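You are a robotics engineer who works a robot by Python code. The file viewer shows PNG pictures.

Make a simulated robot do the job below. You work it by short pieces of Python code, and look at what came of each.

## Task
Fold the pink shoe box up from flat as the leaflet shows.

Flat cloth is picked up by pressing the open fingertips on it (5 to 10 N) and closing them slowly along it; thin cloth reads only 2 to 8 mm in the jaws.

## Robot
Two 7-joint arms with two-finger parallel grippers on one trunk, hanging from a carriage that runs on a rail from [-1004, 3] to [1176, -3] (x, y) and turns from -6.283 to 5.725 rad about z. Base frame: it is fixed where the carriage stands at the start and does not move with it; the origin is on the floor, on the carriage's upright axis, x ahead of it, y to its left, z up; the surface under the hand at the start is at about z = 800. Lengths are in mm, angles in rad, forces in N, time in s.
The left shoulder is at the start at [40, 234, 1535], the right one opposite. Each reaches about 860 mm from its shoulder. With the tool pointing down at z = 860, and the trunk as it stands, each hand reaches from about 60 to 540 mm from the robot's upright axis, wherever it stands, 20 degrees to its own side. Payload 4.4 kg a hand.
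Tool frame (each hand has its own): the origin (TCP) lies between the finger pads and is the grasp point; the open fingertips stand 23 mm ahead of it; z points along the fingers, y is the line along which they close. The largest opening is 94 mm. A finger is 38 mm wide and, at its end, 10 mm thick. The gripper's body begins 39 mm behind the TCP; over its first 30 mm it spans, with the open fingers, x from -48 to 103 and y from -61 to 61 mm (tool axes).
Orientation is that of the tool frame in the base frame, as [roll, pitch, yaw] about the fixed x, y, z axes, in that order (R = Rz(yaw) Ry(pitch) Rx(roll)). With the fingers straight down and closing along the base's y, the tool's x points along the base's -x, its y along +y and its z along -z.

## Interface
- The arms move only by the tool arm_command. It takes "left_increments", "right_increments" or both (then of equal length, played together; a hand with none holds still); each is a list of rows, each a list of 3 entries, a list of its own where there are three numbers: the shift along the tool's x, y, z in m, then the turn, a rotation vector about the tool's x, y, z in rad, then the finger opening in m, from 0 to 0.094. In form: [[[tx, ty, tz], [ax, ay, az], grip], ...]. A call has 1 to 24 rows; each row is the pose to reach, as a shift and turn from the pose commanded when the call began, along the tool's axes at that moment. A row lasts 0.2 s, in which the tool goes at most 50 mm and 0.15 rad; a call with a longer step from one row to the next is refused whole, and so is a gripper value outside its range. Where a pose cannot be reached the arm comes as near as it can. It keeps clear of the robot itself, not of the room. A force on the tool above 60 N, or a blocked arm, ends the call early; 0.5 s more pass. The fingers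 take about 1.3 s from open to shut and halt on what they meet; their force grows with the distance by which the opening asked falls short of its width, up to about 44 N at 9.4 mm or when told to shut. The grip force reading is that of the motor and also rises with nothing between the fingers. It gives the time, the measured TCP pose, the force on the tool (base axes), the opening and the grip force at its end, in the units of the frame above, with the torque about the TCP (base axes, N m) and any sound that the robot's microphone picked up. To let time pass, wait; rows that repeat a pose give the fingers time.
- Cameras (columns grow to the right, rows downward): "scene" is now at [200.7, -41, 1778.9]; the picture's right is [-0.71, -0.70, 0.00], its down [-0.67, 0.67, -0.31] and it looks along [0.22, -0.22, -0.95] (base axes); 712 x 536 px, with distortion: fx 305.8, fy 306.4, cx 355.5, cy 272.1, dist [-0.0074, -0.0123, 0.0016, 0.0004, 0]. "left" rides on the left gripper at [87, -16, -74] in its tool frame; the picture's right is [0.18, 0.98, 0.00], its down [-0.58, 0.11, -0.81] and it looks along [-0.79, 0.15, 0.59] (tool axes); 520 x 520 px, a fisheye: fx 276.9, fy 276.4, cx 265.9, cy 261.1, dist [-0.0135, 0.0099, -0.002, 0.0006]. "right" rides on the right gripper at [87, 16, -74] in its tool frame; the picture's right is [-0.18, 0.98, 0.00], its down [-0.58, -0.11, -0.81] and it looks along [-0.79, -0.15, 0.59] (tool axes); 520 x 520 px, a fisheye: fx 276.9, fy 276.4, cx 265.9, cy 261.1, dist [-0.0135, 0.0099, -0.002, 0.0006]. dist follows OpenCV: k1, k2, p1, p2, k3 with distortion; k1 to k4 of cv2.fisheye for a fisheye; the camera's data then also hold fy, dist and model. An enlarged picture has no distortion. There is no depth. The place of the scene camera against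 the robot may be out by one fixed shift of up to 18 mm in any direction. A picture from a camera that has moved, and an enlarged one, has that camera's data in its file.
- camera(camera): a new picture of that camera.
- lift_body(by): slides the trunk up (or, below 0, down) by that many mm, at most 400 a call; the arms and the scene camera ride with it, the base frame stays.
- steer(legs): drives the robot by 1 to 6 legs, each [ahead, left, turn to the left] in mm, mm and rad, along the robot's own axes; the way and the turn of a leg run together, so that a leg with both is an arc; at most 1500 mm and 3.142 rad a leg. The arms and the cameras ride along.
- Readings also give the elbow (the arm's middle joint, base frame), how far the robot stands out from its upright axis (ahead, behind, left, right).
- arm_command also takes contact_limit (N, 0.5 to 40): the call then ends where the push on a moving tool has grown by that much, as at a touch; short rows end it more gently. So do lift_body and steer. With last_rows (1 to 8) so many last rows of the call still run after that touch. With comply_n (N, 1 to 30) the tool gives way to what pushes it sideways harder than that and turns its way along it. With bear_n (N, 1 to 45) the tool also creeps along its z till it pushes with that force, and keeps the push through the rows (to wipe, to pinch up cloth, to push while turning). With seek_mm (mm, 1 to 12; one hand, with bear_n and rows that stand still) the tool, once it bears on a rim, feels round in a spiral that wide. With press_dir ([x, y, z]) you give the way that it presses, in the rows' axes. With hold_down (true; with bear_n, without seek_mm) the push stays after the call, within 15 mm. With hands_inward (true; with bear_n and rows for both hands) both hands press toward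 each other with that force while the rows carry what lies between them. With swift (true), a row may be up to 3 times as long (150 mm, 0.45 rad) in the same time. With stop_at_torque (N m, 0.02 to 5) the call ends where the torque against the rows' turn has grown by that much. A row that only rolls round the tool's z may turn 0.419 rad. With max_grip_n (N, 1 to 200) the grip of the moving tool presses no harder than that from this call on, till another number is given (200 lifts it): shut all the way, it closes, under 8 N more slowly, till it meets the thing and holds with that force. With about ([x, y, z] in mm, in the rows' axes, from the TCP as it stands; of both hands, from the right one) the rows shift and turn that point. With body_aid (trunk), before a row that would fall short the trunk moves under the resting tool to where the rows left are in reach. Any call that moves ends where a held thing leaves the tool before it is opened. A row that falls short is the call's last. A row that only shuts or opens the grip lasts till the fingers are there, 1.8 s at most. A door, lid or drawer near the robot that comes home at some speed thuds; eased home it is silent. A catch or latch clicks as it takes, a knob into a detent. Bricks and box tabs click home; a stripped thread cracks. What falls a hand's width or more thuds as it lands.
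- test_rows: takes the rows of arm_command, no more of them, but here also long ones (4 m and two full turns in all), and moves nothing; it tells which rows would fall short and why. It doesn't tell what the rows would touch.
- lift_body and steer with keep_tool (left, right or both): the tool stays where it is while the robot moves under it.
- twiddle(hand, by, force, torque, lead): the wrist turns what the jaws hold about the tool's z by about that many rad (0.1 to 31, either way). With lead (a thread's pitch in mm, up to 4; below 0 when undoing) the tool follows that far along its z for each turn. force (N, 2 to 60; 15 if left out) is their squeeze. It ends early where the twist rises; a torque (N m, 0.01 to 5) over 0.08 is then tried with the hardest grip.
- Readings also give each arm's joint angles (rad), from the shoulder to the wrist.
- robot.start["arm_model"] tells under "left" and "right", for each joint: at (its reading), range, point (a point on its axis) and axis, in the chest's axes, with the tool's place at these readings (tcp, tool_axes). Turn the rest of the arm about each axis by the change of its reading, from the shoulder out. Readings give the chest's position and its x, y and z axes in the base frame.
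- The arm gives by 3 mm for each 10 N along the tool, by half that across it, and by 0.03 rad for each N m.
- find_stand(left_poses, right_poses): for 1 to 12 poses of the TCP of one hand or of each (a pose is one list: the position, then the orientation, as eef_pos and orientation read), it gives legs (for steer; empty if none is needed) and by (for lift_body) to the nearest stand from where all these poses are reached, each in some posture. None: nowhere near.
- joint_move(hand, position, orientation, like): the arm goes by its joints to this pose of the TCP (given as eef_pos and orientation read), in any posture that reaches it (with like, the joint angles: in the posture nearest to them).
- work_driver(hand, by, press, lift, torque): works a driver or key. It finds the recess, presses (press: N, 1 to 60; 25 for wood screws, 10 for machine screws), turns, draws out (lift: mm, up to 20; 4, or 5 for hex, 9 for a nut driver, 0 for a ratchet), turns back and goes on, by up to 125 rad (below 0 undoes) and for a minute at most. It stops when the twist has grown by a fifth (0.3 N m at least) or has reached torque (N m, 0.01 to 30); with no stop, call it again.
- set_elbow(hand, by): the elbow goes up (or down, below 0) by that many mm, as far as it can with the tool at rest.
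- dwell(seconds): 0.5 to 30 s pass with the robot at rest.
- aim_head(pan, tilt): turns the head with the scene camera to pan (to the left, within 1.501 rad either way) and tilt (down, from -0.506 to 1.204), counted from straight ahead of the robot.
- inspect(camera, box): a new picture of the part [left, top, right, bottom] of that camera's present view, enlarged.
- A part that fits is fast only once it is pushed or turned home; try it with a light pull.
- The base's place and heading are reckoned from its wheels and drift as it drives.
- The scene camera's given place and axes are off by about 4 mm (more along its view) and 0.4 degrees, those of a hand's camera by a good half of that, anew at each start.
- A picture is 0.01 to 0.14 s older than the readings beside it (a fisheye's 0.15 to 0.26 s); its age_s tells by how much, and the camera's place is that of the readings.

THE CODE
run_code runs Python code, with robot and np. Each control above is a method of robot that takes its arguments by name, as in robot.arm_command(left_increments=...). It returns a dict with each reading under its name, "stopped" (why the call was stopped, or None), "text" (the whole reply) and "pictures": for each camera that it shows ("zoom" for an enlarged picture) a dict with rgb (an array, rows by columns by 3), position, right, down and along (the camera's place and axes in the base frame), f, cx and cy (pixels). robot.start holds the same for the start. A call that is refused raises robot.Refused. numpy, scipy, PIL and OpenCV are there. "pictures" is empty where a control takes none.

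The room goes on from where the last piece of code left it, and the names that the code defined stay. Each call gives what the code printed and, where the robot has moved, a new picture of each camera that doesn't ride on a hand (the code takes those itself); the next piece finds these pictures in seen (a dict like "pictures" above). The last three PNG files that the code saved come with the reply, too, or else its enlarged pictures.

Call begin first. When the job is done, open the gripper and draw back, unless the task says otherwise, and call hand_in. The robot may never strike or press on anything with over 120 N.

Request:
begin()

```text
The code runs in /workdir/runs/start0.
clock: 0.0
left_eef_pos: [533.8, 133.4, 1083.8]
left_orientation: [3.141, 0.0, -3.141]
left_ft_force: [0.6, -0.5, 0.2]
left_ft_torque: [0.05, -0.01, -0.03]
left_gripper_width: 94.0
left_gripper_force: 0.0
left_joint angles: [0.607, 0.297, -0.803, 1.384, 0.616, -1.644, 0.672]
left_elbow: [266.7, 320.3, 1246.5]
right_eef_pos: [536.4, -314.1, 1085.6]
right_orientation: [3.14, 0.0, 3.141]
right_ft_force: [0.2, -1.0, 1.1]
right_ft_torque: [-0.02, 0.01, 0.0]
right_gripper_width: 94.2
right_gripper_force: 0.1
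right_joint angles: [0.539, 0.578, -0.635, 1.395, 0.749, -1.576, 0.405]
right_elbow: [228.1, -423.3, 1270.9]
trunk travel left (down, up): [-672.0, 98.0]
robot x, y, heading: [4.0, 2.3, -0.0]
stands out: [587.0, 94.0, 405.0, 506.0]
chest position: [0.2, -0.4, 1533.7]
chest axes: [[1.0, 0.0, 0.0], [0.0, 1.0, 0.0], [0.0, 0.0, 1.0]]
head pan, tilt: [-0.789, 1.253]
at 0 s; pictures: scene
```

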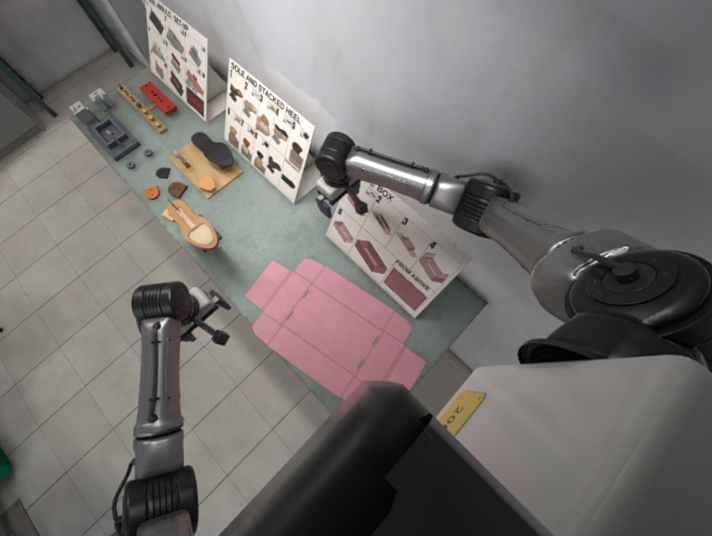

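```python
print(robot.start.keys())
print(robot.start['arm_model'])
r=robot.inspect(camera='scene',box=[320,170,480,330])
from PIL import Image
def save(p,name):
    Image.fromarray(p['rgb']).save(name)
print(r['pictures'].keys())
for k,v in r['pictures']['zoom'].items():
    if k!='rgb': print(k,v)
save(r['pictures']['zoom'],'a.png')
r=robot.inspect(camera='scene',box=[230,230,440,440])
save(r['pictures']['zoom'],'b.png')
print(r['text'])
```

```text
dict_keys(['stopped', 'text', 'clock', 'left_eef_pos', 'left_orientation', 'left_ft_force', 'left_ft_torque', 'left_gripper_width', 'left_gripper_force', 'left_joint angles', 'left_elbow', 'right_eef_pos', 'right_orientation', 'right_ft_force', 'right_ft_torque', 'right_gripper_width', 'right_gripper_force', 'right_joint angles', 'right_elbow', 'trunk travel left (down, up)', 'robot x, y, heading', 'stands out', 'chest position', 'chest axes', 'head pan, tilt', 'pictures', 'arm_model'])
{'left': {'at': [0.60703, 0.29653, -0.80233, 1.38335, 0.61697, -1.64445, 0.67248], 'range': [[-1.15192, 2.96706], [-0.40143, 2.56563], [-2.56563, 2.56563], [0.03491, 2.51327], [-2.86234, 2.86234], [-2.00713, 2.00713], [-3.00197, 3.00197]], 'point': [[40.0, 161.4, 0.0], [40.0, 234.3, 0.0], [101.3, 267.2, -88.2], [265.9, 322.3, -287.2], [359.9, 270.6, -304.9], [532.6, 133.1, -288.7], [532.6, 133.1, -343.7]], 'axis': [[0.0, -1.0, 0.0], [0.8214, 0.0, 0.5704], [-0.5455, -0.2922, 0.7855], [-0.4748, -0.6647, -0.5769], [-0.7802, 0.6211, -0.0735], [-0.6228, -0.7824, 0.0001], [0.0001, 0.0, 1.0]], 'slides': [False, False, False, False, False, False, False], 'tcp': [532.6, 133.1, -450.7], 'tool_axes': [[-1.0, -0.0001, 0.0001], [-0.0001, 1.0, 0.0], [-0.0001, 0.0, -1.0]]}, 'right': {'at': [0.53878, 0.5777, -0.63582, 1.39399, 0.74962, -1.57656, 0.40439],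 'range': [[-1.15192, 2.96706], [-0.40143, 2.56563], [-2.56563, 2.56563], [0.03491, 2.51327], [-2.86234, 2.86234], [-2.00713, 2.00713], [-3.00197, 3.00197]], 'point': [[40.0, -161.4, 0.0], [40.0, -234.4, 0.0], [88.3, -295.7, -80.8], [227.7, -423.3, -265.1], [332.0, -401.9, -287.3], [535.5, -314.8, -286.0], [535.5, -314.8, -341.0]], 'axis': [[0.0, -1.0, 0.0], [-0.8584, 0.0, -0.513], [0.4297, -0.5462, -0.719], [0.2843, -0.674, 0.6818], [0.9193, 0.3936, 0.0058], [0.3936, -0.9193, 0.0007], [0.0003, -0.0007, -1.0]], 'slides': [False, False, False, False, False, False, False], 'tcp': [535.5, -314.9, -448.0], 'tool_axes': [[-1.0, -0.0001, -0.0003], [-0.0001, 1.0, -0.0007], [0.0003, -0.0007, -1.0]]}}
dict_keys(['zoom'])
position [ 200.7  -41.  1778.9]
right [-0.7097 -0.7045  0.    ]
down [-0.6694  0.6744 -0.3118]
along [ 0.2196 -0.2213 -0.9502]
f 1028.6
cx 205.6
cy 344.6
age_s 0.043
2.56 times; it has an f, cx and cy of its own
at 0 s; pictures: a.png, b.png
```

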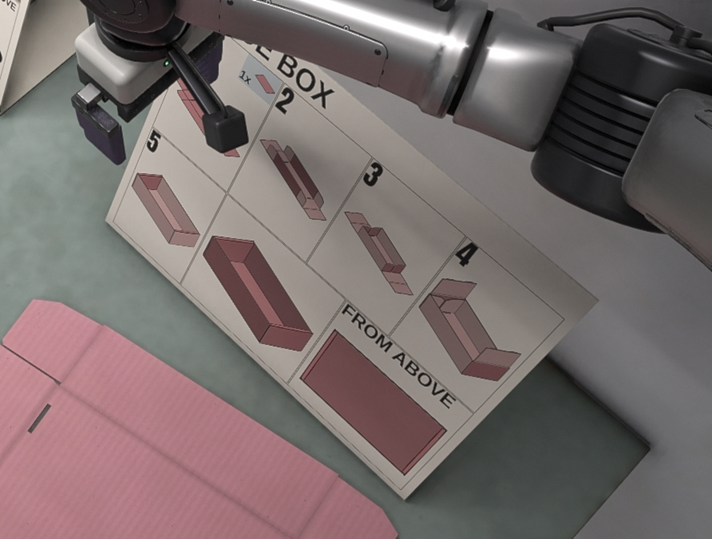

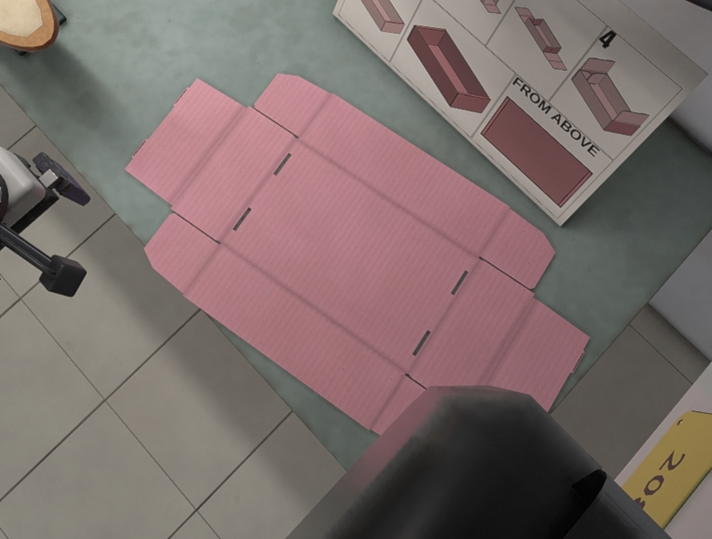

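```python
import cv2, json
from scipy.spatial.transform import Rotation as Rot
np.set_printoptions(precision=3,suppress=True,linewidth=150)
def ray(p,u,v):
    f=p['f']; fy=p.get('fy',f)
    if 'dist' in p and p['dist'] is not None:
        K=np.array([[f,0,p['cx']],[0,fy,p['cy']],[0,0,1.]])
        pts=np.array([[[u,v]]],float)
        if 'fish' in str(p.get('model','')):
            x,y=cv2.fisheye.undistortPoints(pts,K,np.array(p['dist'],float))[0,0]
        else:
            x,y=cv2.undistortPoints(pts,K,np.array(p['dist'],float))[0,0]
    else:
        x=(u-p['cx'])/f;y=(v-p['cy'])/fy
    d=x*np.array(p['right'])+y*np.array(p['down'])+np.array(p['along'])
    return np.array(p['position'],float),d/np.linalg.norm(d)
def onz(p,u,v,z=800):
    o,d=ray(p,u,v); return o+d*(z-o[2])/d[2]
def proj(p,P):
    P=np.atleast_2d(np.array(P,float))-np.array(p['position'])
    C=np.stack([P@np.array(p['right']),P@np.array(p['down']),P@np.array(p['along'])],1)
    f=p['f']; fy=p.get('fy',f)
    K=np.array([[f,0,p['cx']],[0,fy,p['cy']],[0,0,1.]])
    if 'dist' in p and p['dist'] is not None:
        if 'fish' in str(p.get('model','')):
            d=np.array(p['dist']);r=np.hypot(C[:,0],C[:,1]);th=np.arctan2(r,C[:,2])
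            td=th*(1+d[0]*th**2+d[1]*th**4+d[2]*th**6+d[3]*th**8)
            return np.stack([f*td*C[:,0]/np.maximum(r,1e-9)+p['cx'],fy*td*C[:,1]/np.maximum(r,1e-9)+p['cy']],1)
        return cv2.projectPoints(C,np.zeros(3),np.zeros(3),K,np.array(p['dist'],float))[0][:,0]
    return np.stack([f*C[:,0]/C[:,2]+p['cx'],fy*C[:,1]/C[:,2]+p['cy']],1)
z=r['pictures']['zoom']
for n,(u,v) in dict(b1=(297,137),b2=(219,243),b3=(406,375),b4=(481,258),e1=(198,79),e2=(125,170),e3=(590,336),s1=(333,95),s2=(184,297),s3=(372,431),s4=(512,207),leaf1=(560,225),leaf2=(334,14),t1=(648,302),t2=(346,470),t3=(0,85)).items():
    print(n,onz(z,u,v))
for c in ['left','right']:
    rr=robot.camera(camera=c); p=rr['pictures'][c]; save(p,c+'.png')
    print({k:v for k,v in p.items() if k!='rgb'})
print({k:v for k,v in robot.start['pictures']['scene'].items() if k!='rgb'})
```

```text
b1 [ 502.407 -138.347  800.   ]
b2 [470.295  23.2   800.   ]
b3 [195.272 -30.547 800.   ]
b4 [ 226.085 -193.155  800.   ]
e1 [655.128 -99.944 800.   ]
e2 [626.556  46.906 800.   ]
e3 [  69.712 -217.664  800.   ]
s1 [ 511.141 -211.096  800.   ]
s2 [450.854  96.317 800.   ]
s3 [179.905  40.762 800.   ]
s4 [ 241.941 -267.321  800.   ]
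leaf1 [ 183.804 -292.882  800.   ]
leaf2 [ 595.408 -292.895  800.   ]
t1 [  45.592 -297.615  800.   ]
t2 [171.456  90.576 800.   ]
t3 [835.33   90.906 800.   ]
{'position': array([ 445.4,  116.6, 1157.3]), 'right': array([-0.184,  0.983, -0.002]), 'down': array([0.582, 0.111, 0.806]), 'along': array([ 0.792,  0.147, -0.592]), 'f': 276.9, 'cx': 265.9, 'cy': 261.1, 'fy': 276.4, 'dist': array([-0.013,  0.01 , -0.002,  0.001]), 'model': 'fisheye', 'age_s': 0.17}
{'position': array([ 449.2, -299. , 1161.6]), 'right': array([0.184, 0.983, 0.   ]), 'down': array([ 0.581, -0.109,  0.806]), 'along': array([ 0.793, -0.148, -0.591]), 'f': 276.9, 'cx': 265.9, 'cy': 261.1, 'fy': 276.4, 'dist': array([-0.013,  0.01 , -0.002,  0.001]), 'model': 'fisheye', 'age_s': 0.182}
{'position': array([ 200.7,  -41. , 1778.9]), 'right': array([-0.71 , -0.705,  0.   ]), 'down': array([-0.669,  0.674, -0.312]), 'along': array([ 0.22 , -0.221, -0.95 ]), 'f': 305.8, 'cx': 355.5, 'cy': 272.1, 'fy': 306.4, 'dist': array([-0.007, -0.012,  0.002,  0.   ,  0.   ]), 'model': 'radial', 'age_s': 0.043}
at 0 s; pictures: left.png, right.png
```

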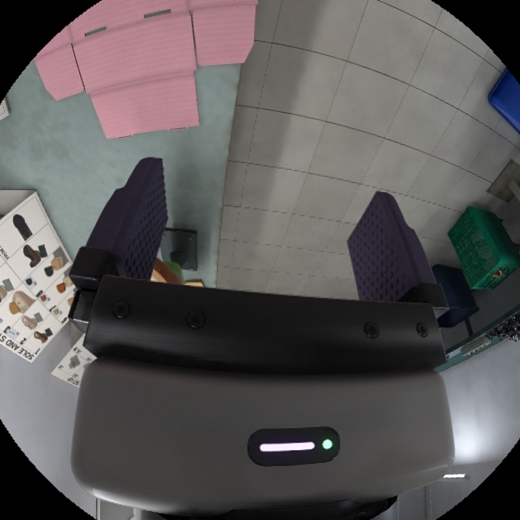

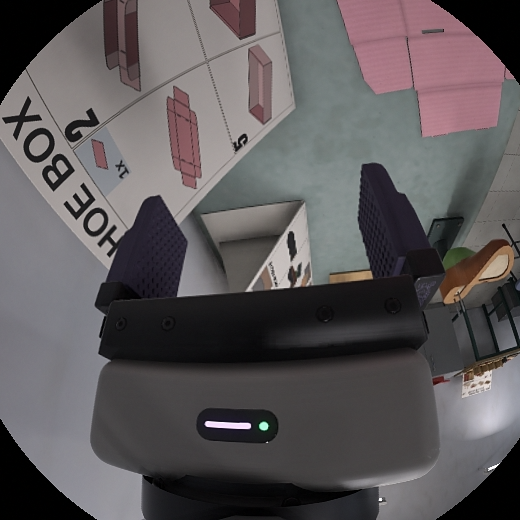

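```python
S=dict(robot.start)
def upd(r):
    global S
    for k,v in r.items():
        if k not in('pictures',): S[k]=v
    return r
def pose(h):
    return np.array(S[h+'_eef_pos'],float),Rot.from_euler('xyz',S[h+'_orientation']).as_matrix()
G={'left':0.094,'right':0.094}
def brief(r=None):
    r=r or S
    for h in('left','right'):
        print(h,np.array(r[h+'_eef_pos']),np.array(r[h+'_orientation']),'F',np.array(r[h+'_ft_force']),'w',r[h+'_gripper_width'],r[h+'_gripper_force'])
    print('stopped',r.get('stopped'),'t',r.get('clock'))
def mkrows(h,way,step=30,astep=0.12,start=None):
    # way: list of (pos,R,grip or None); absolute
    p0,R0=start if start is not None else pose(h)
    out=[];pp,RR=p0,R0;g=G[h]
    for (p,R,gg) in way:
        p=pp if p is None else np.array(p,float); R=RR if R is None else R
        if gg is not None: g=gg
        rv=Rot.from_matrix(RR.T@R).as_rotvec()
        n=max(1,int(np.ceil(max(np.linalg.norm(p-pp)/step,np.linalg.norm(rv)/astep))))
        for i in range(1,n+1):
            out.append((pp+(p-pp)*i/n,RR@Rot.from_rotvec(rv*i/n).as_matrix(),g))
        pp,RR=p,R
    return out
def rel(abs_rows,p0,R0):
    return [[list(map(float,R0.T@(p-p0)/1000)),list(map(float,Rot.from_matrix(R0.T@R).as_rotvec())),float(g)] for p,R,g in abs_rows]
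def Rzx(z,x):
    z=np.array(z,float);z/=np.linalg.norm(z);x=np.array(x,float);x=x-z*(x@z);x/=np.linalg.norm(x)
    return np.stack([x,np.cross(z,x),z],1)
def eul(R): return list(map(float,Rot.from_matrix(R).as_euler('xyz')))
def go(left=None,right=None,step=30,astep=0.12,quiet=False,**kw):
    A={};st={}
    for h,w in(('left',left),('right',right)):
        if w is not None:
            if isinstance(w,tuple): w=[w]
            st[h]=pose(h);A[h]=mkrows(h,w,step,astep)
    n=max(len(a) for a in A.values())
    for h in A: A[h]+= [A[h][-1]]*(n-len(A[h]))
    i=0
    while i<n:
        args={h+'_increments':rel(A[h][i:i+24],*st[h]) for h in A}
        r=upd(robot.arm_command(**args,**kw))
        for h in A:
            st[h]=A[h][min(i+23,n-1)][:2];G[h]=A[h][min(i+23,n-1)][2]
        if r['stopped']: break
        i+=24
    if not quiet: brief(r)
    return r
def test(left=None,right=None):
    args={}
    for h,w in(('left',left),('right',right)):
        if w is not None:
            if isinstance(w,tuple): w=[w]
            p0,R0=pose(h)
            args[h+'_increments']=rel([(np.array(p,float),R,G[h] if g is None else g) for p,R,g in w],p0,R0)
    return robot.test_rows(**args)['text']
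def cam(c,name=None):
    p=robot.camera(camera=c)['pictures'][c]
    if name: save(p,name)
    return p
def zoom(c,box,name=None):
    p=robot.inspect(camera=c,box=box)['pictures']['zoom']
    if name: save(p,name)
    return p
p,R=pose('right')
r=go(right=(p+[60,0,120],R,None))
print(r['text'])
print(r['pictures'].keys())
```

```text
left [ 533.6  133.3 1083.7] [ 3.141  0.    -3.141] F [0.1 0.7 0.7] w 94.0 0.2
right [ 595.2 -316.7 1208.3] [ 3.14  -0.002  3.141] F [-0.6 -0.5 -0.5] w 94.2 0.1
stopped None t 1.5
clock: 1.5
left_eef_pos: [533.6, 133.3, 1083.7]
left_orientation: [3.141, 0.0, -3.141]
left_ft_force: [0.1, 0.7, 0.7]
left_ft_torque: [-0.01, 0.01, 0.01]
left_gripper_width: 94.0
left_gripper_force: 0.2
left_joint angles: [0.607, 0.297, -0.803, 1.384, 0.616, -1.644, 0.672]
left_elbow: [266.7, 320.3, 1246.5]
right_eef_pos: [595.2, -316.7, 1208.3]
right_orientation: [3.14, -0.002, 3.141]
right_ft_force: [-0.6, -0.5, -0.5]
right_ft_torque: [0.01, -0.03, 0.0]
right_gripper_width: 94.2
right_gripper_force: 0.1
right_joint angles: [0.777, 0.548, -0.607, 1.353, 0.81, -1.798, 0.38]
right_elbow: [289.3, -414.6, 1317.3]
right joints allow a turn about the tool's z of: [3.665, -3.491]
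trunk travel left (down, up): [-672.0, 98.0]
robot x, y, heading: [4.0, 2.3, -0.0]
stands out: [646.0, 94.0, 405.0, 496.0]
chest position: [0.1, -0.4, 1533.7]
chest axes: [[1.0, 0.0, -0.0001], [0.0, 1.0, 0.0], [0.0001, 0.0, 1.0]]
head pan, tilt: [-0.789, 1.253]
dict_keys([])
at 2 s; pictures: scene
```

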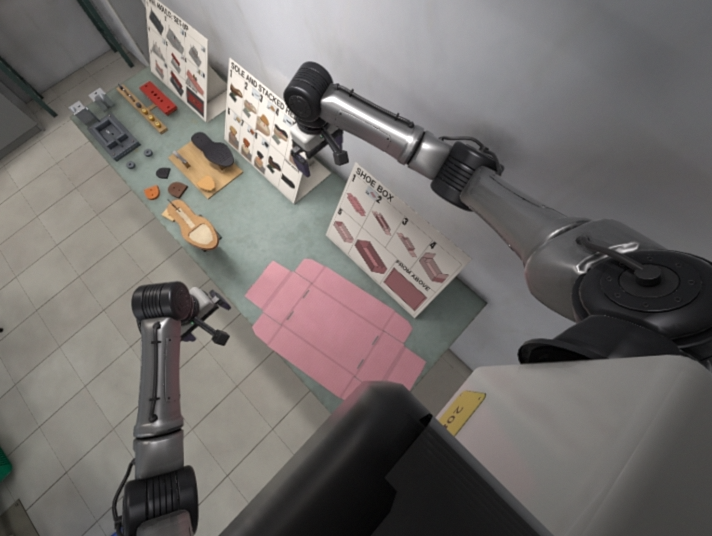

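```python
z=zoom('scene',[320,155,480,325],'a.png')
z1=zoom('scene',[325,165,425,265],'b.png')
z2=zoom('scene',[375,225,475,325],'c.png')
```

```text
at 2 s; pictures: a.png, b.png, c.png
```

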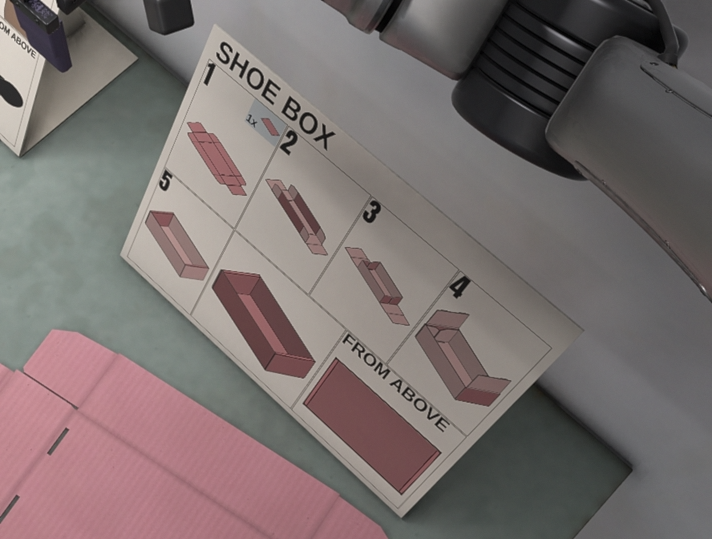

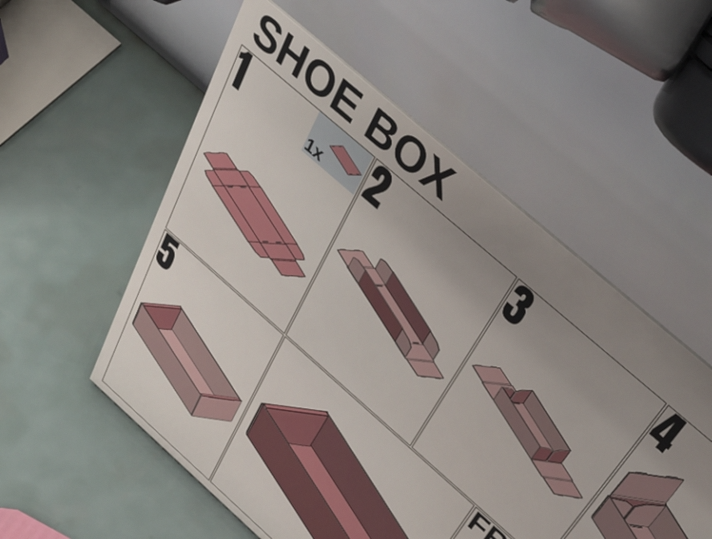

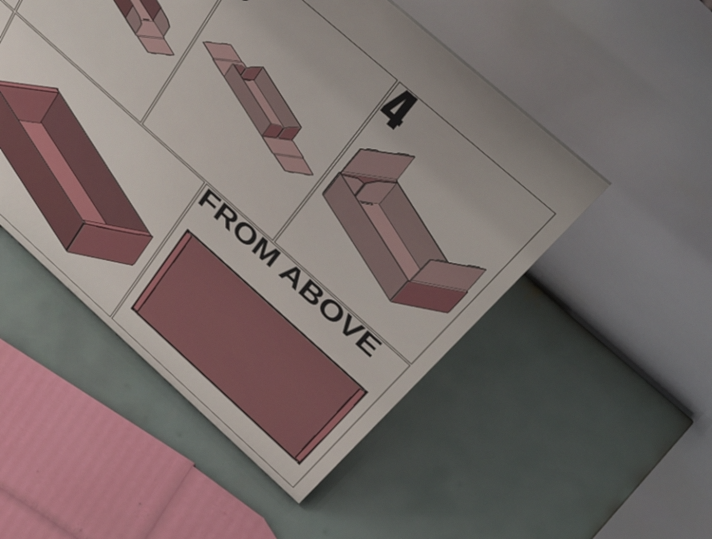

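```python
src=np.float32([[216,24],[584,330],[402,518],[121,256]])
W,H=1400,1000
M=cv2.getPerspectiveTransform(src,np.float32([[0,0],[W,0],[W,H],[0,H]]))
Image.fromarray(cv2.warpPerspective(z['rgb'],M,(W,H),flags=cv2.INTER_CUBIC)).save('a.png')
def ortho(p,x0,x1,y0,y1,zz=800,s=2,name=None,grid=50):
    xs=np.arange(x0,x1,1/s);ys=np.arange(y1,y0,-1/s)
    X,Y=np.meshgrid(xs,ys)
    uv=proj(p,np.stack([X.ravel(),Y.ravel(),np.full(X.size,zz)],1)).reshape(X.shape+(2,)).astype(np.float32)
    im=cv2.remap(p['rgb'],uv[...,0],uv[...,1],cv2.INTER_CUBIC).copy()
    if grid:
        for x in range(int(np.ceil(x0/grid))*grid,x1,grid):
            cv2.line(im,(int((x-x0)*s),0),(int((x-x0)*s),8),(255,255,0),1);cv2.putText(im,str(x),(int((x-x0)*s)-12,22),0,0.4,(255,255,0),1)
        for y in range(int(np.ceil(y0/grid))*grid,y1,grid):
            cv2.line(im,(0,int((y1-y)*s)),(8,int((y1-y)*s)),(255,255,0),1);cv2.putText(im,str(y),(10,int((y1-y)*s)+4),0,0.4,(255,255,0),1)
    if name: Image.fromarray(im).save(name)
    return im
z=zoom('scene',[230,230,440,440])
ortho(z,0,720,-340,160,name='b.png');
```

```text
at 2 s; pictures: a.png, b.png
```

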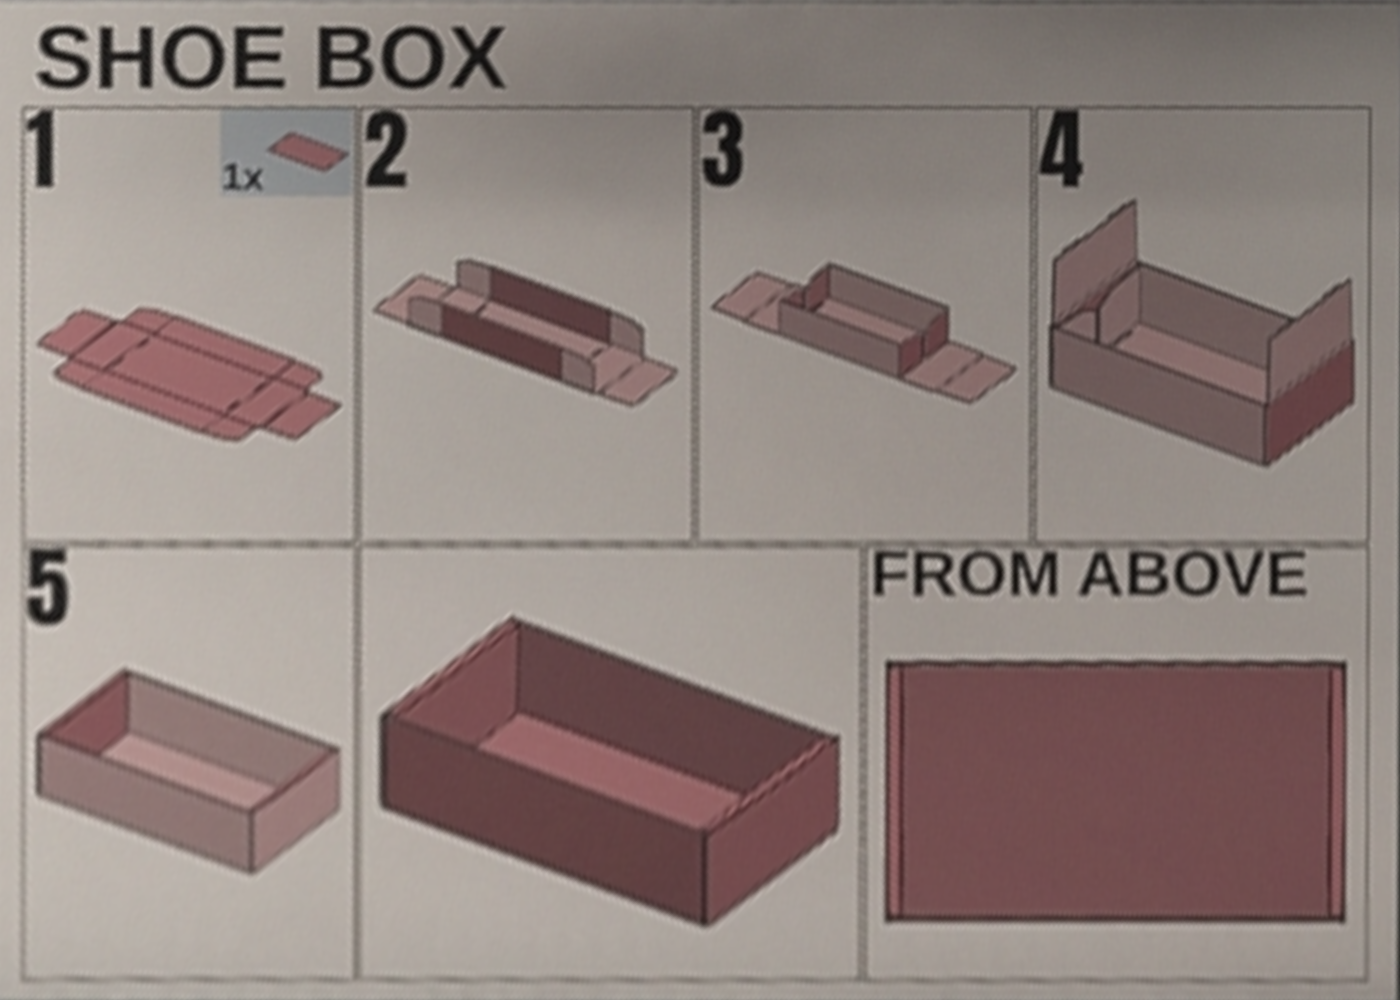

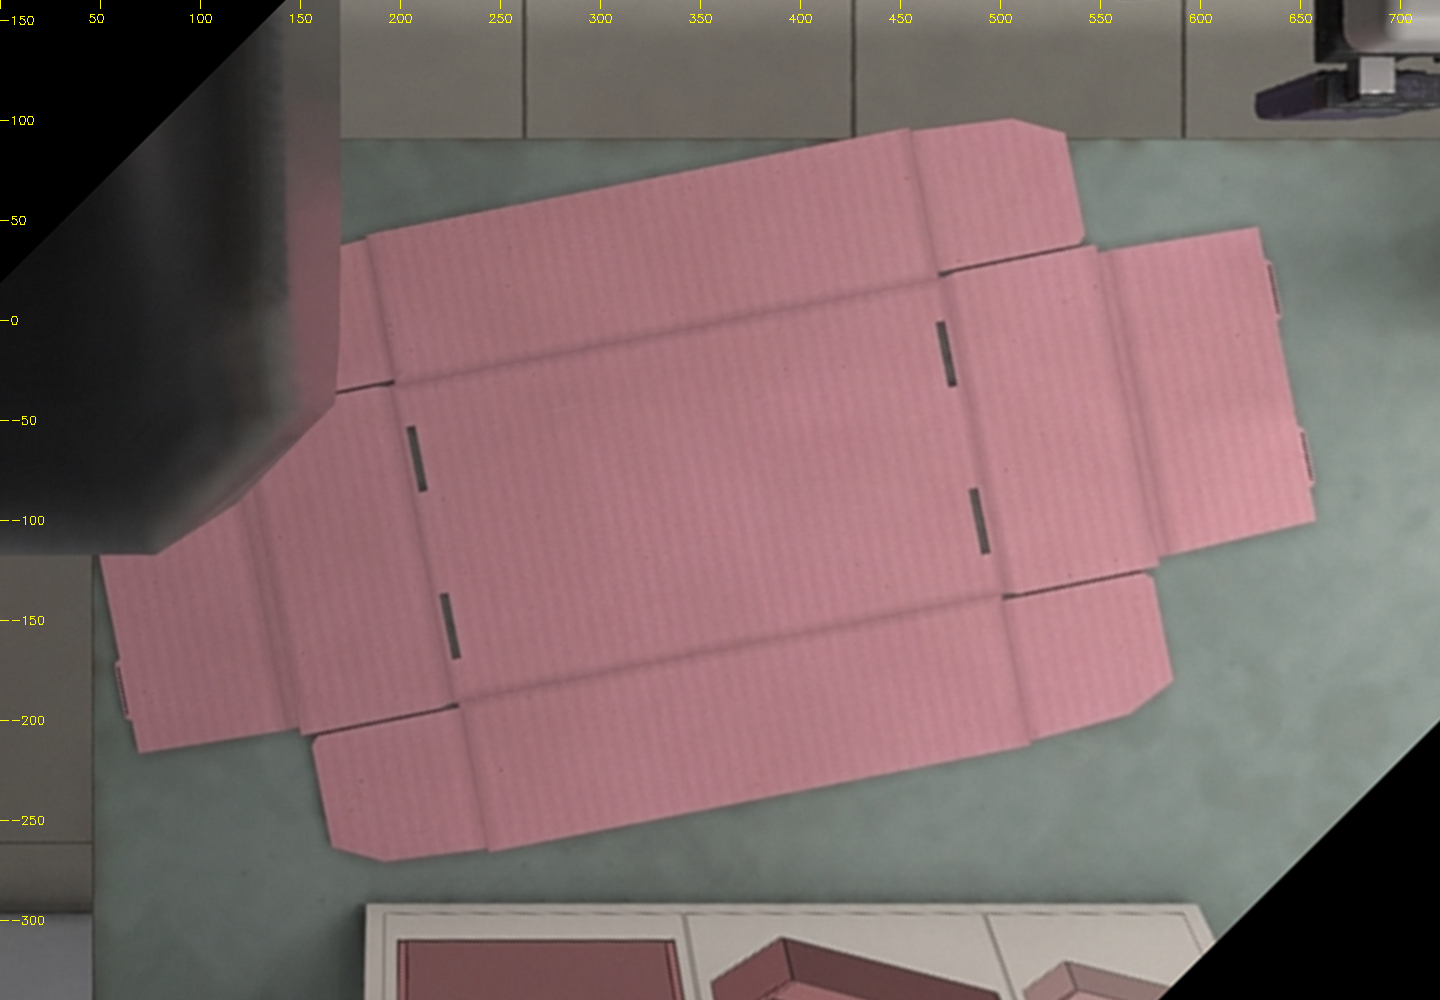

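```python
zoom('scene',[160,275,245,355],'a.png')
zoom('left',[20,0,280,160],'b.png')
zoom('right',[320,0,520,160],'c.png');
```

```text
at 2 s; pictures: a.png, b.png, c.png
```

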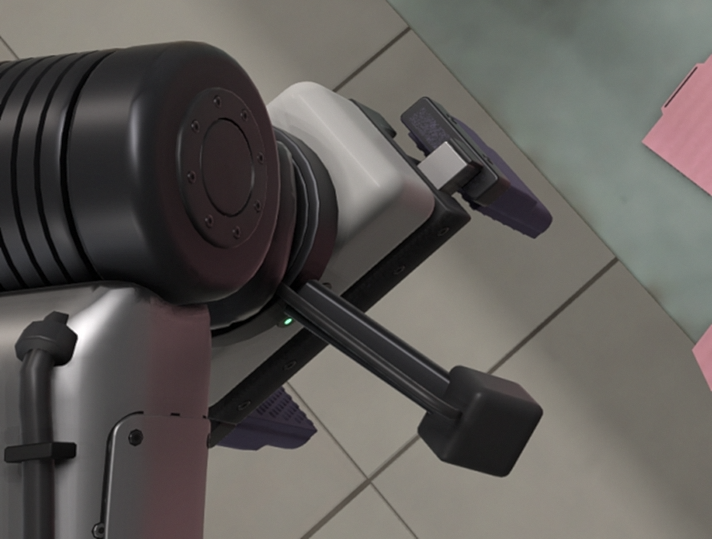

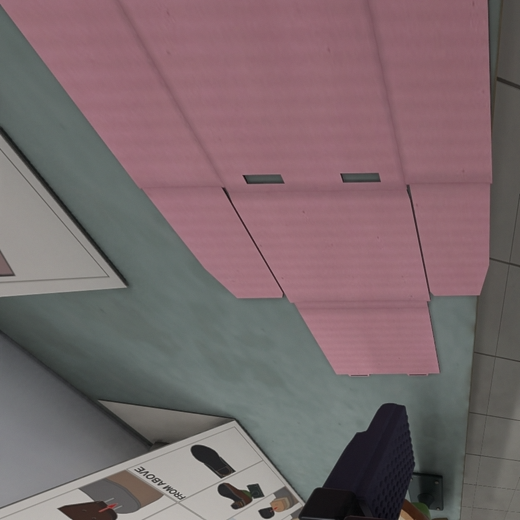

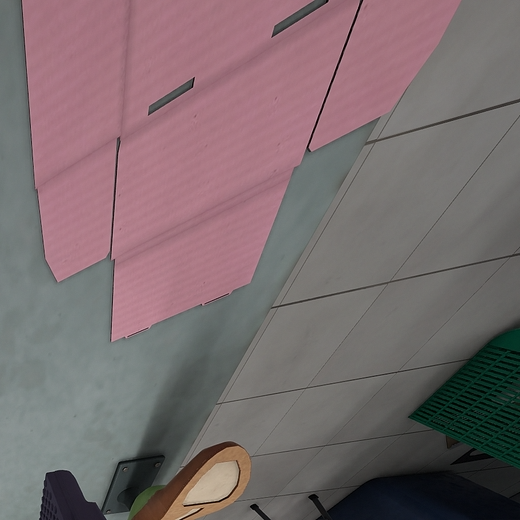

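```python
R=Rzx([1,0,0.3],[0,0,-1])
print(test(left=([560,0,1250],R,None)))
r=go(left=([560,0,1250],R,None))
sc=cam('scene')
uv=proj(sc,pose('left')[0])[0];print(uv)
z=zoom('scene',[int(uv[0]-55),int(uv[1]-45),int(uv[0]+65),int(uv[1]+60)],'a.png')
cam('left','b.png');
```

```text
every row is in reach
left [ 558.8   -0.4 1250.8] [-0.003  1.278 -0.003] F [ 0.4 -0.6 -0.5] w 94.0 0.0
right [ 595.  -316.2 1208.6] [3.14  0.    3.141] F [0.3 0.6 0.4] w 94.2 0.1
stopped None t 5.1
[204.726 246.748]
at 5 s; pictures: scene, a.png, b.png
```

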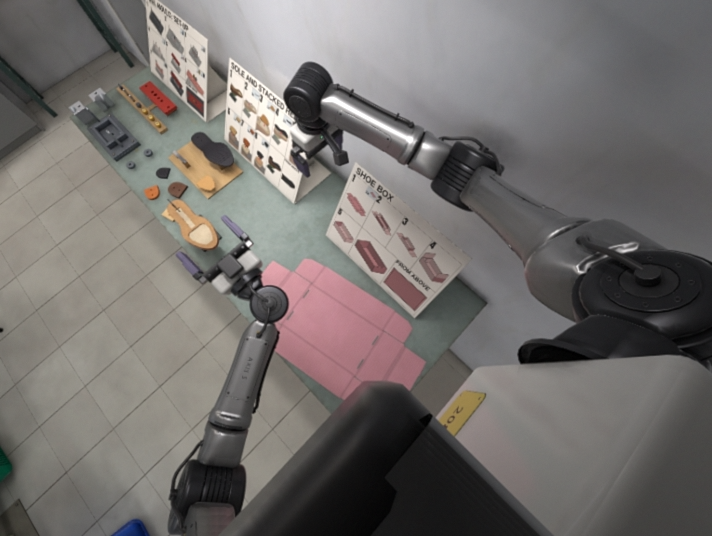

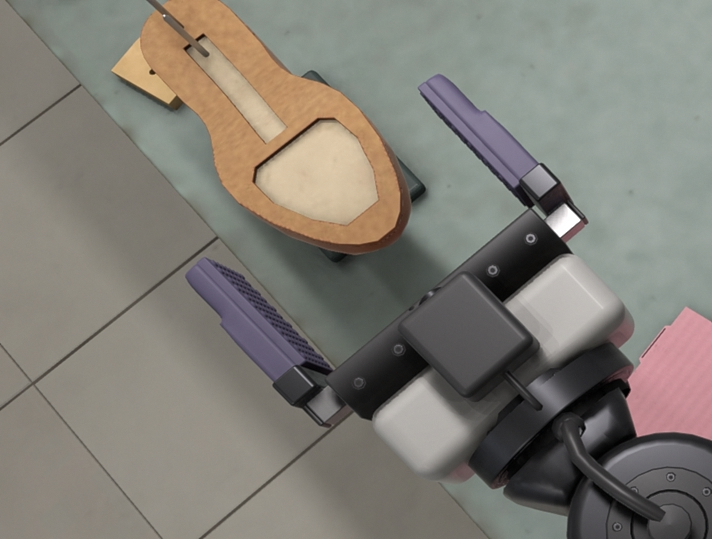

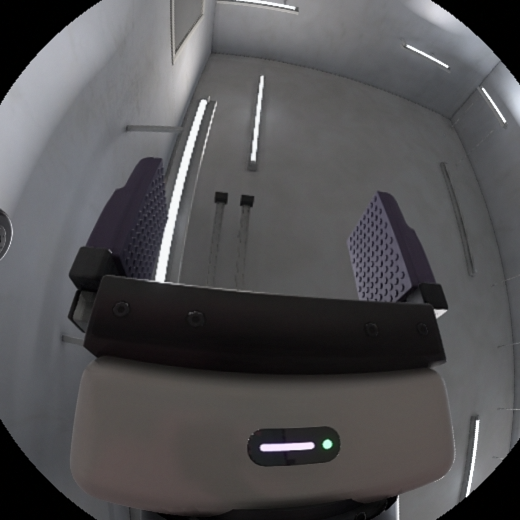

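```python
def planeview(p,O,U,V,u0,u1,v0,v1,s=4,name=None,grid=20):
    us=np.arange(u0,u1,1/s);vs=np.arange(v1,v0,-1/s)
    X,Y=np.meshgrid(us,vs)
    P=np.array(O,float)+X.ravel()[:,None]*np.array(U,float)+Y.ravel()[:,None]*np.array(V,float)
    uv=proj(p,P).reshape(X.shape+(2,)).astype(np.float32)
    im=cv2.remap(p['rgb'],uv[...,0],uv[...,1],cv2.INTER_CUBIC).copy()
    if grid:
        ov=im.copy()
        for x in range(int(np.ceil(u0/grid))*grid,u1,grid):
            cv2.line(ov,(int((x-u0)*s),0),(int((x-u0)*s),im.shape[0]),(255,255,0),1)
        for y in range(int(np.ceil(v0/grid))*grid,v1,grid):
            cv2.line(ov,(0,int((v1-y)*s)),(im.shape[1],int((v1-y)*s)),(255,255,0),1)
        im=cv2.addWeighted(im,0.8,ov,0.2,0)
        for x in range(int(np.ceil(u0/grid))*grid,u1,grid): cv2.putText(im,str(x),(int((x-u0)*s)-12,14),0,0.4,(255,255,0),1)
        for y in range(int(np.ceil(v0/grid))*grid,v1,grid): cv2.putText(im,str(y),(2,int((v1-y)*s)+4),0,0.4,(255,255,0),1)
    if name: Image.fromarray(im).save(name)
    return im
def zoomat(c,P,half=50,name=None):
    p=cam(c);uv=proj(p,P)[0];h,w=p['rgb'].shape[:2]
    hx=half*w/h
    return zoom(c,[int(max(0,uv[0]-hx)),int(max(0,uv[1]-half)),int(min(w,uv[0]+hx)),int(min(h,uv[1]+half))],name)
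# hand square to the line of sight
cp=np.array(sc['position']);P=np.array([480,0,1300.]);d=(P-cp)/np.linalg.norm(P-cp)
zz=np.array([1,0,0.]);zz=zz-d*(zz@d)
R=Rzx(zz,d)
print(test(left=(P,R,None)))
go(left=(P,R,None))
p,R=pose('left')
z=zoomat('scene',p-40*R[:,2],70)
planeview(z,p,-R[:,1],R[:,2],-100,100,-170,50,name='a.png')
R2=R@Rot.from_rotvec([0,0,np.pi/2]).as_matrix()
print(test(left=(P,R2,None)))
go(left=(P,R2,0.0),astep=0.14)
p,R=pose('left')
z=zoomat('scene',p-40*R[:,2],80)
planeview(z,p,R[:,0],R[:,2],-100,130,-170,50,name='b.png');
```

```text
every row is in reach
left [ 481.8    1.1 1297.8] [0.164 1.045 0.141] F [-0.9  0.1 -0.2] w 94.0 0.1
right [ 595.1 -316.3 1208.8] [3.14  0.    3.141] F [-0.2 -0.1  0.1] w 94.2 0.1
stopped None t 6.4
every row is in reach
left [ 479.1   -0.3 1302.2] [ 1.048 -0.089  1.571] F [ 0.2 -0.6  0.5] w 0.2 32.3
right [ 595.1 -316.2 1208.7] [3.14  0.    3.141] F [-0.5  0.3 -0.5] w 94.2 0.1
stopped None t 9.2
at 9 s; pictures: scene, a.png, b.png
```

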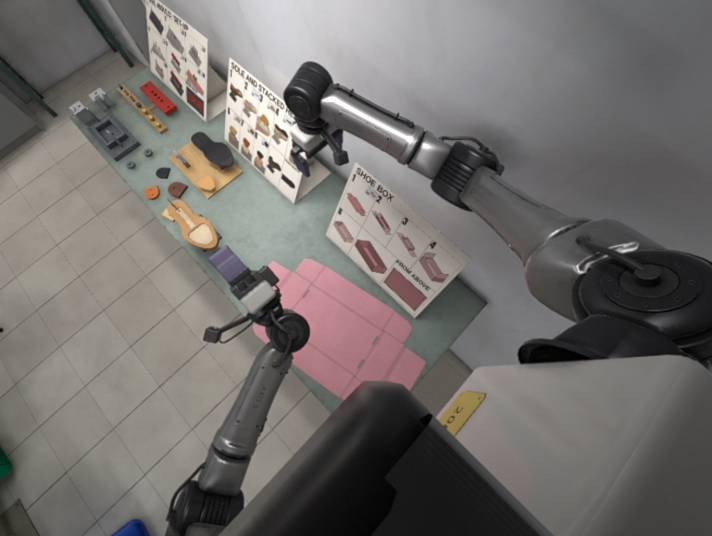

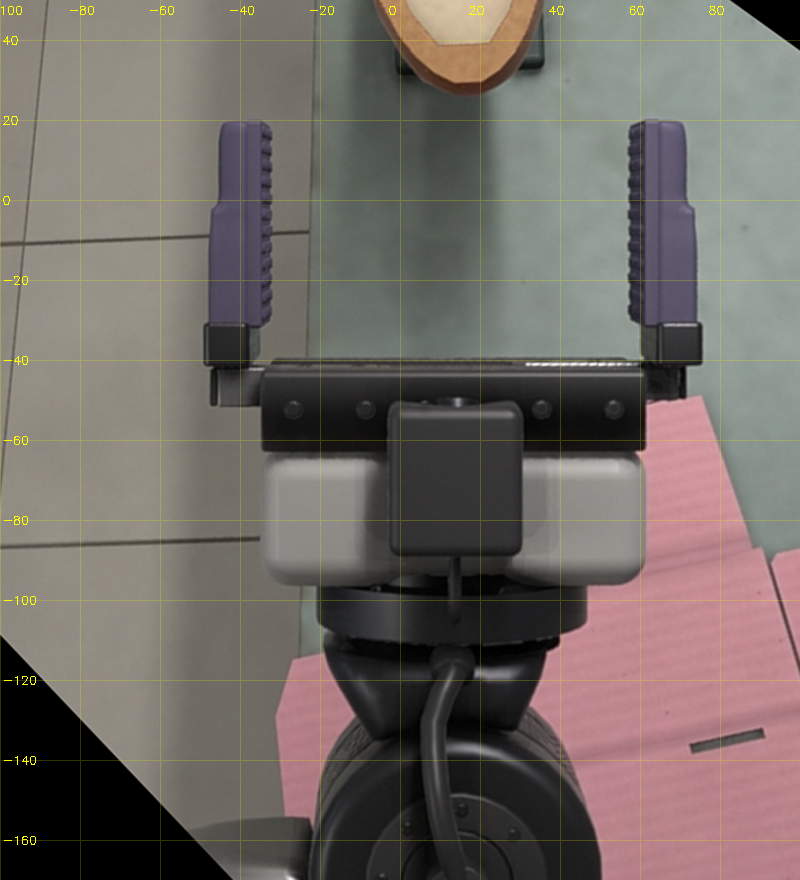

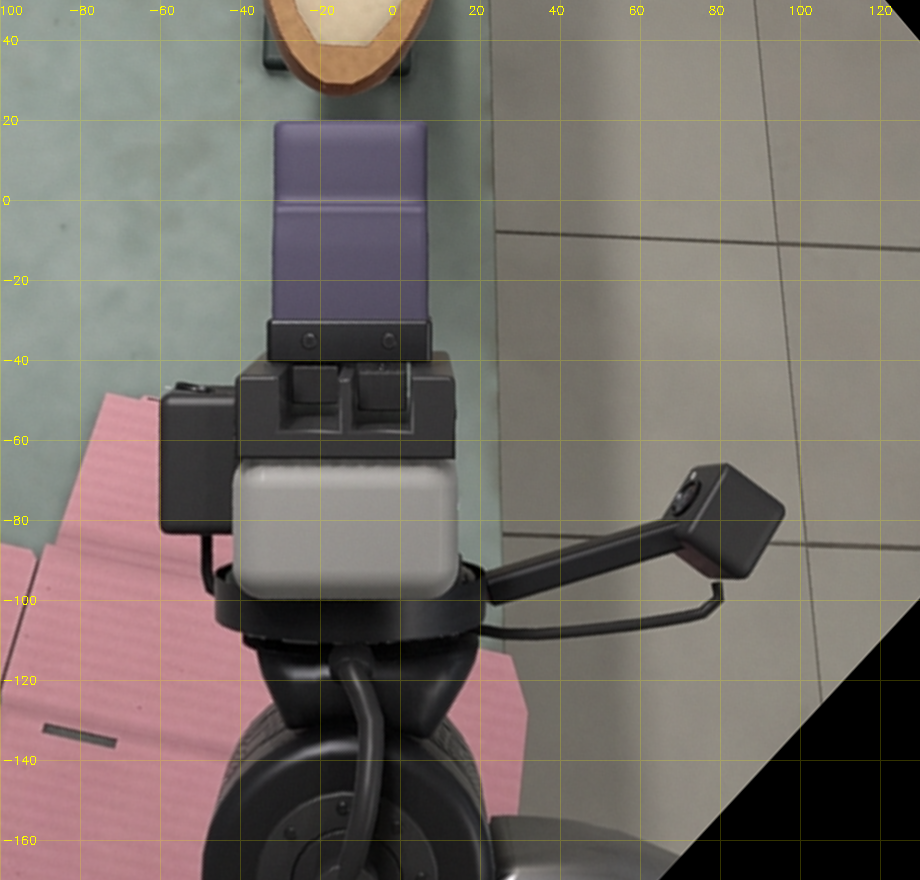

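```python
DOWN=Rzx([0,0,-1],[-1,0,0])
go(left=[([420,0,1150],DOWN,0.094),([420,-60,1050],DOWN,None)],astep=0.14)
pl=cam('left','a.png')
ortho(pl,0,720,-340,160,name='b.png');
```

```text
left [ 431.5   -1.4 1179.2] [2.789 0.264 2.903] F [-0.4 -0.7 -1.1] w 93.8 0.1
right [ 595.6 -314.9 1208.5] [3.14  0.    3.141] F [ 0.  -0.5 -0.1] w 94.2 0.1
stopped None t 13.4
at 13 s; pictures: scene, a.png, b.png
```

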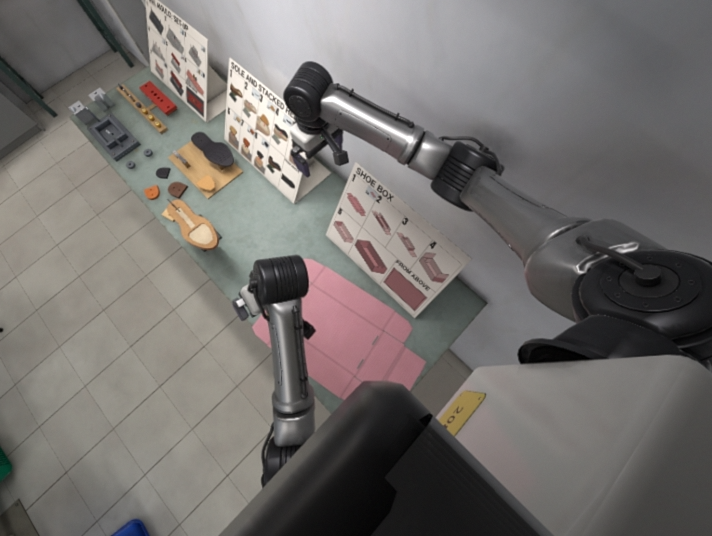

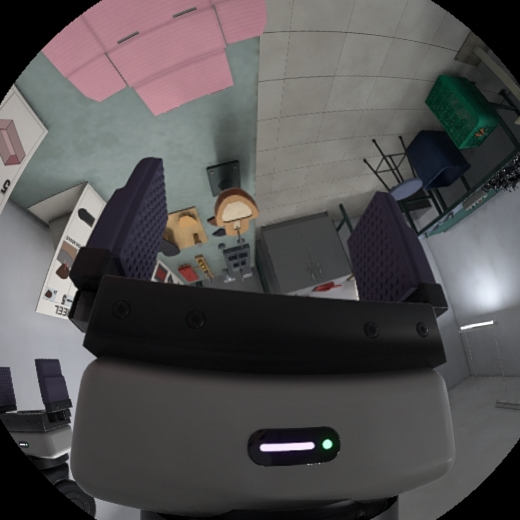

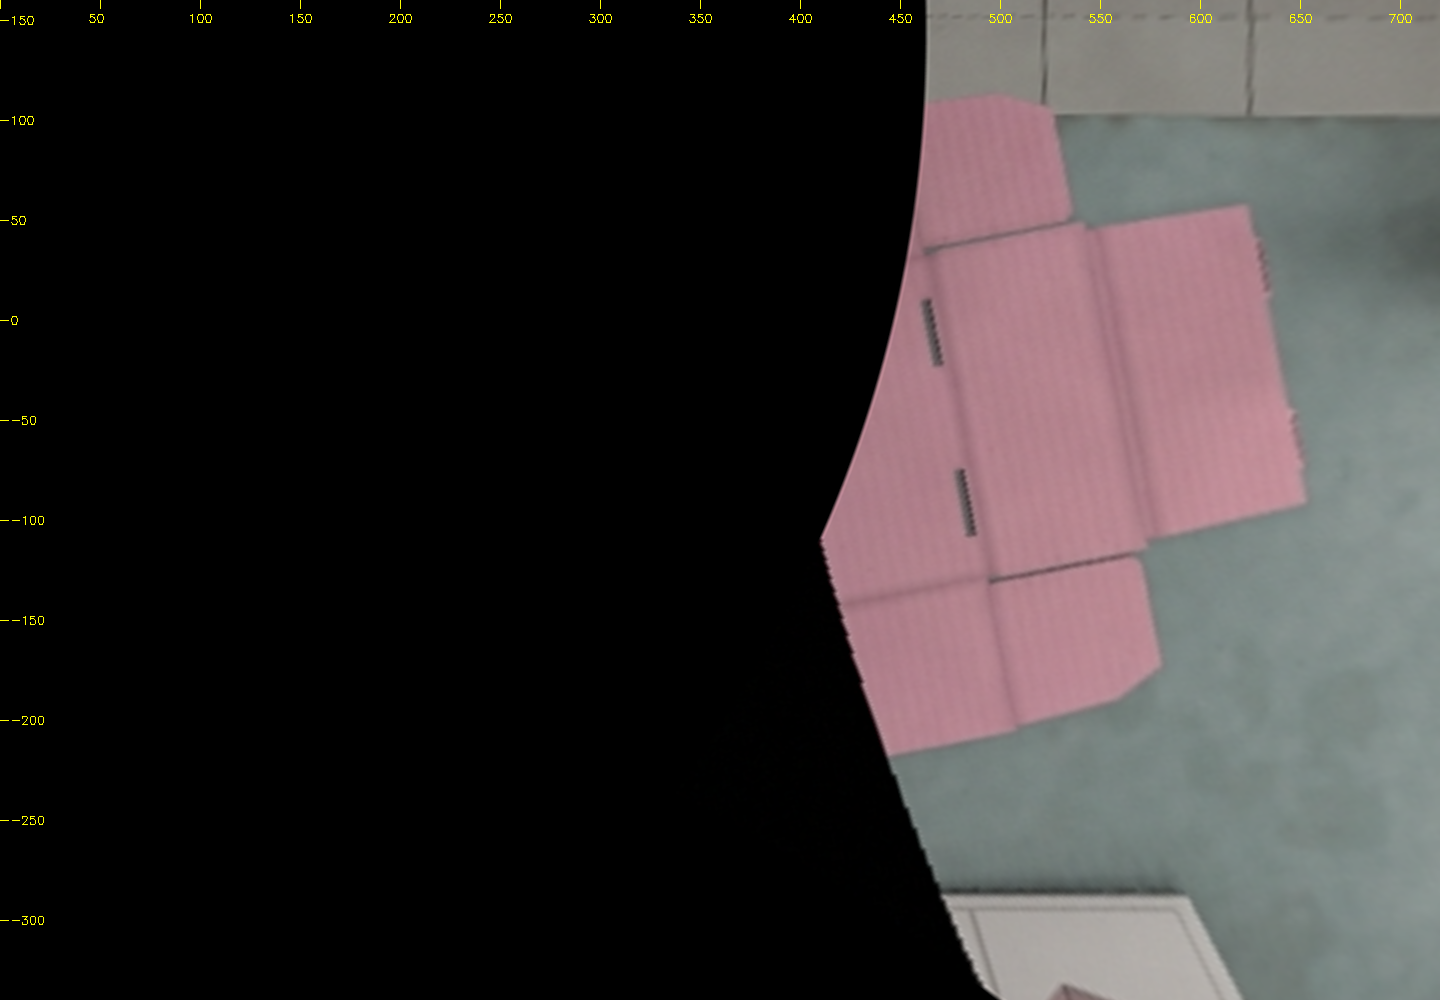

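```python
print(S['text'])
print(test(left=([420,-60,1050],DOWN,None)))
print(test(left=([420,50,1050],DOWN,None)))
```

```text
clock: 13.4
left_eef_pos: [431.5, -1.4, 1179.2]
left_orientation: [2.789, 0.264, 2.903]
left_ft_force: [-0.4, -0.7, -1.1]
left_ft_torque: [-0.03, -0.01, 0.0]
left_gripper_width: 93.8
left_gripper_force: 0.1
left_joint angles: [0.262, -0.171, -0.693, 1.794, -0.433, -1.998, 0.316]
left_elbow: [155.9, 149.3, 1183.2]
left hand out of reach, approached as far as the arm can: row 15 (row 15: the arm would meet the robot's body; short by 4.0 mm and 0.052 rad)
right_eef_pos: [595.6, -314.9, 1208.5]
right_orientation: [3.14, 0.0, 3.141]
right_ft_force: [0.0, -0.5, -0.1]
right_ft_torque: [0.03, 0.02, 0.0]
right_gripper_width: 94.2
right_gripper_force: 0.1
right_joint angles: [0.775, 0.55, -0.607, 1.358, 0.808, -1.798, 0.382]
right_elbow: [285.3, -413.9, 1318.0]
left joints allow a turn about the tool's z of: [3.316, 0.0]
trunk travel left (down, up): [-672.0, 98.0]
robot x, y, heading: [4.0, 2.3, -0.0]
stands out: [646.0, 94.0, 301.0, 496.0]
chest position: [0.2, -0.3, 1533.3]
chest axes: [[1.0, 0.0, 0.0], [0.0, 1.0, 0.0001], [0.0, -0.0001, 1.0]]
head pan, tilt: [-0.789, 1.253]
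every row is in reach
every row is in reach
at 13 s; pictures: scene
```

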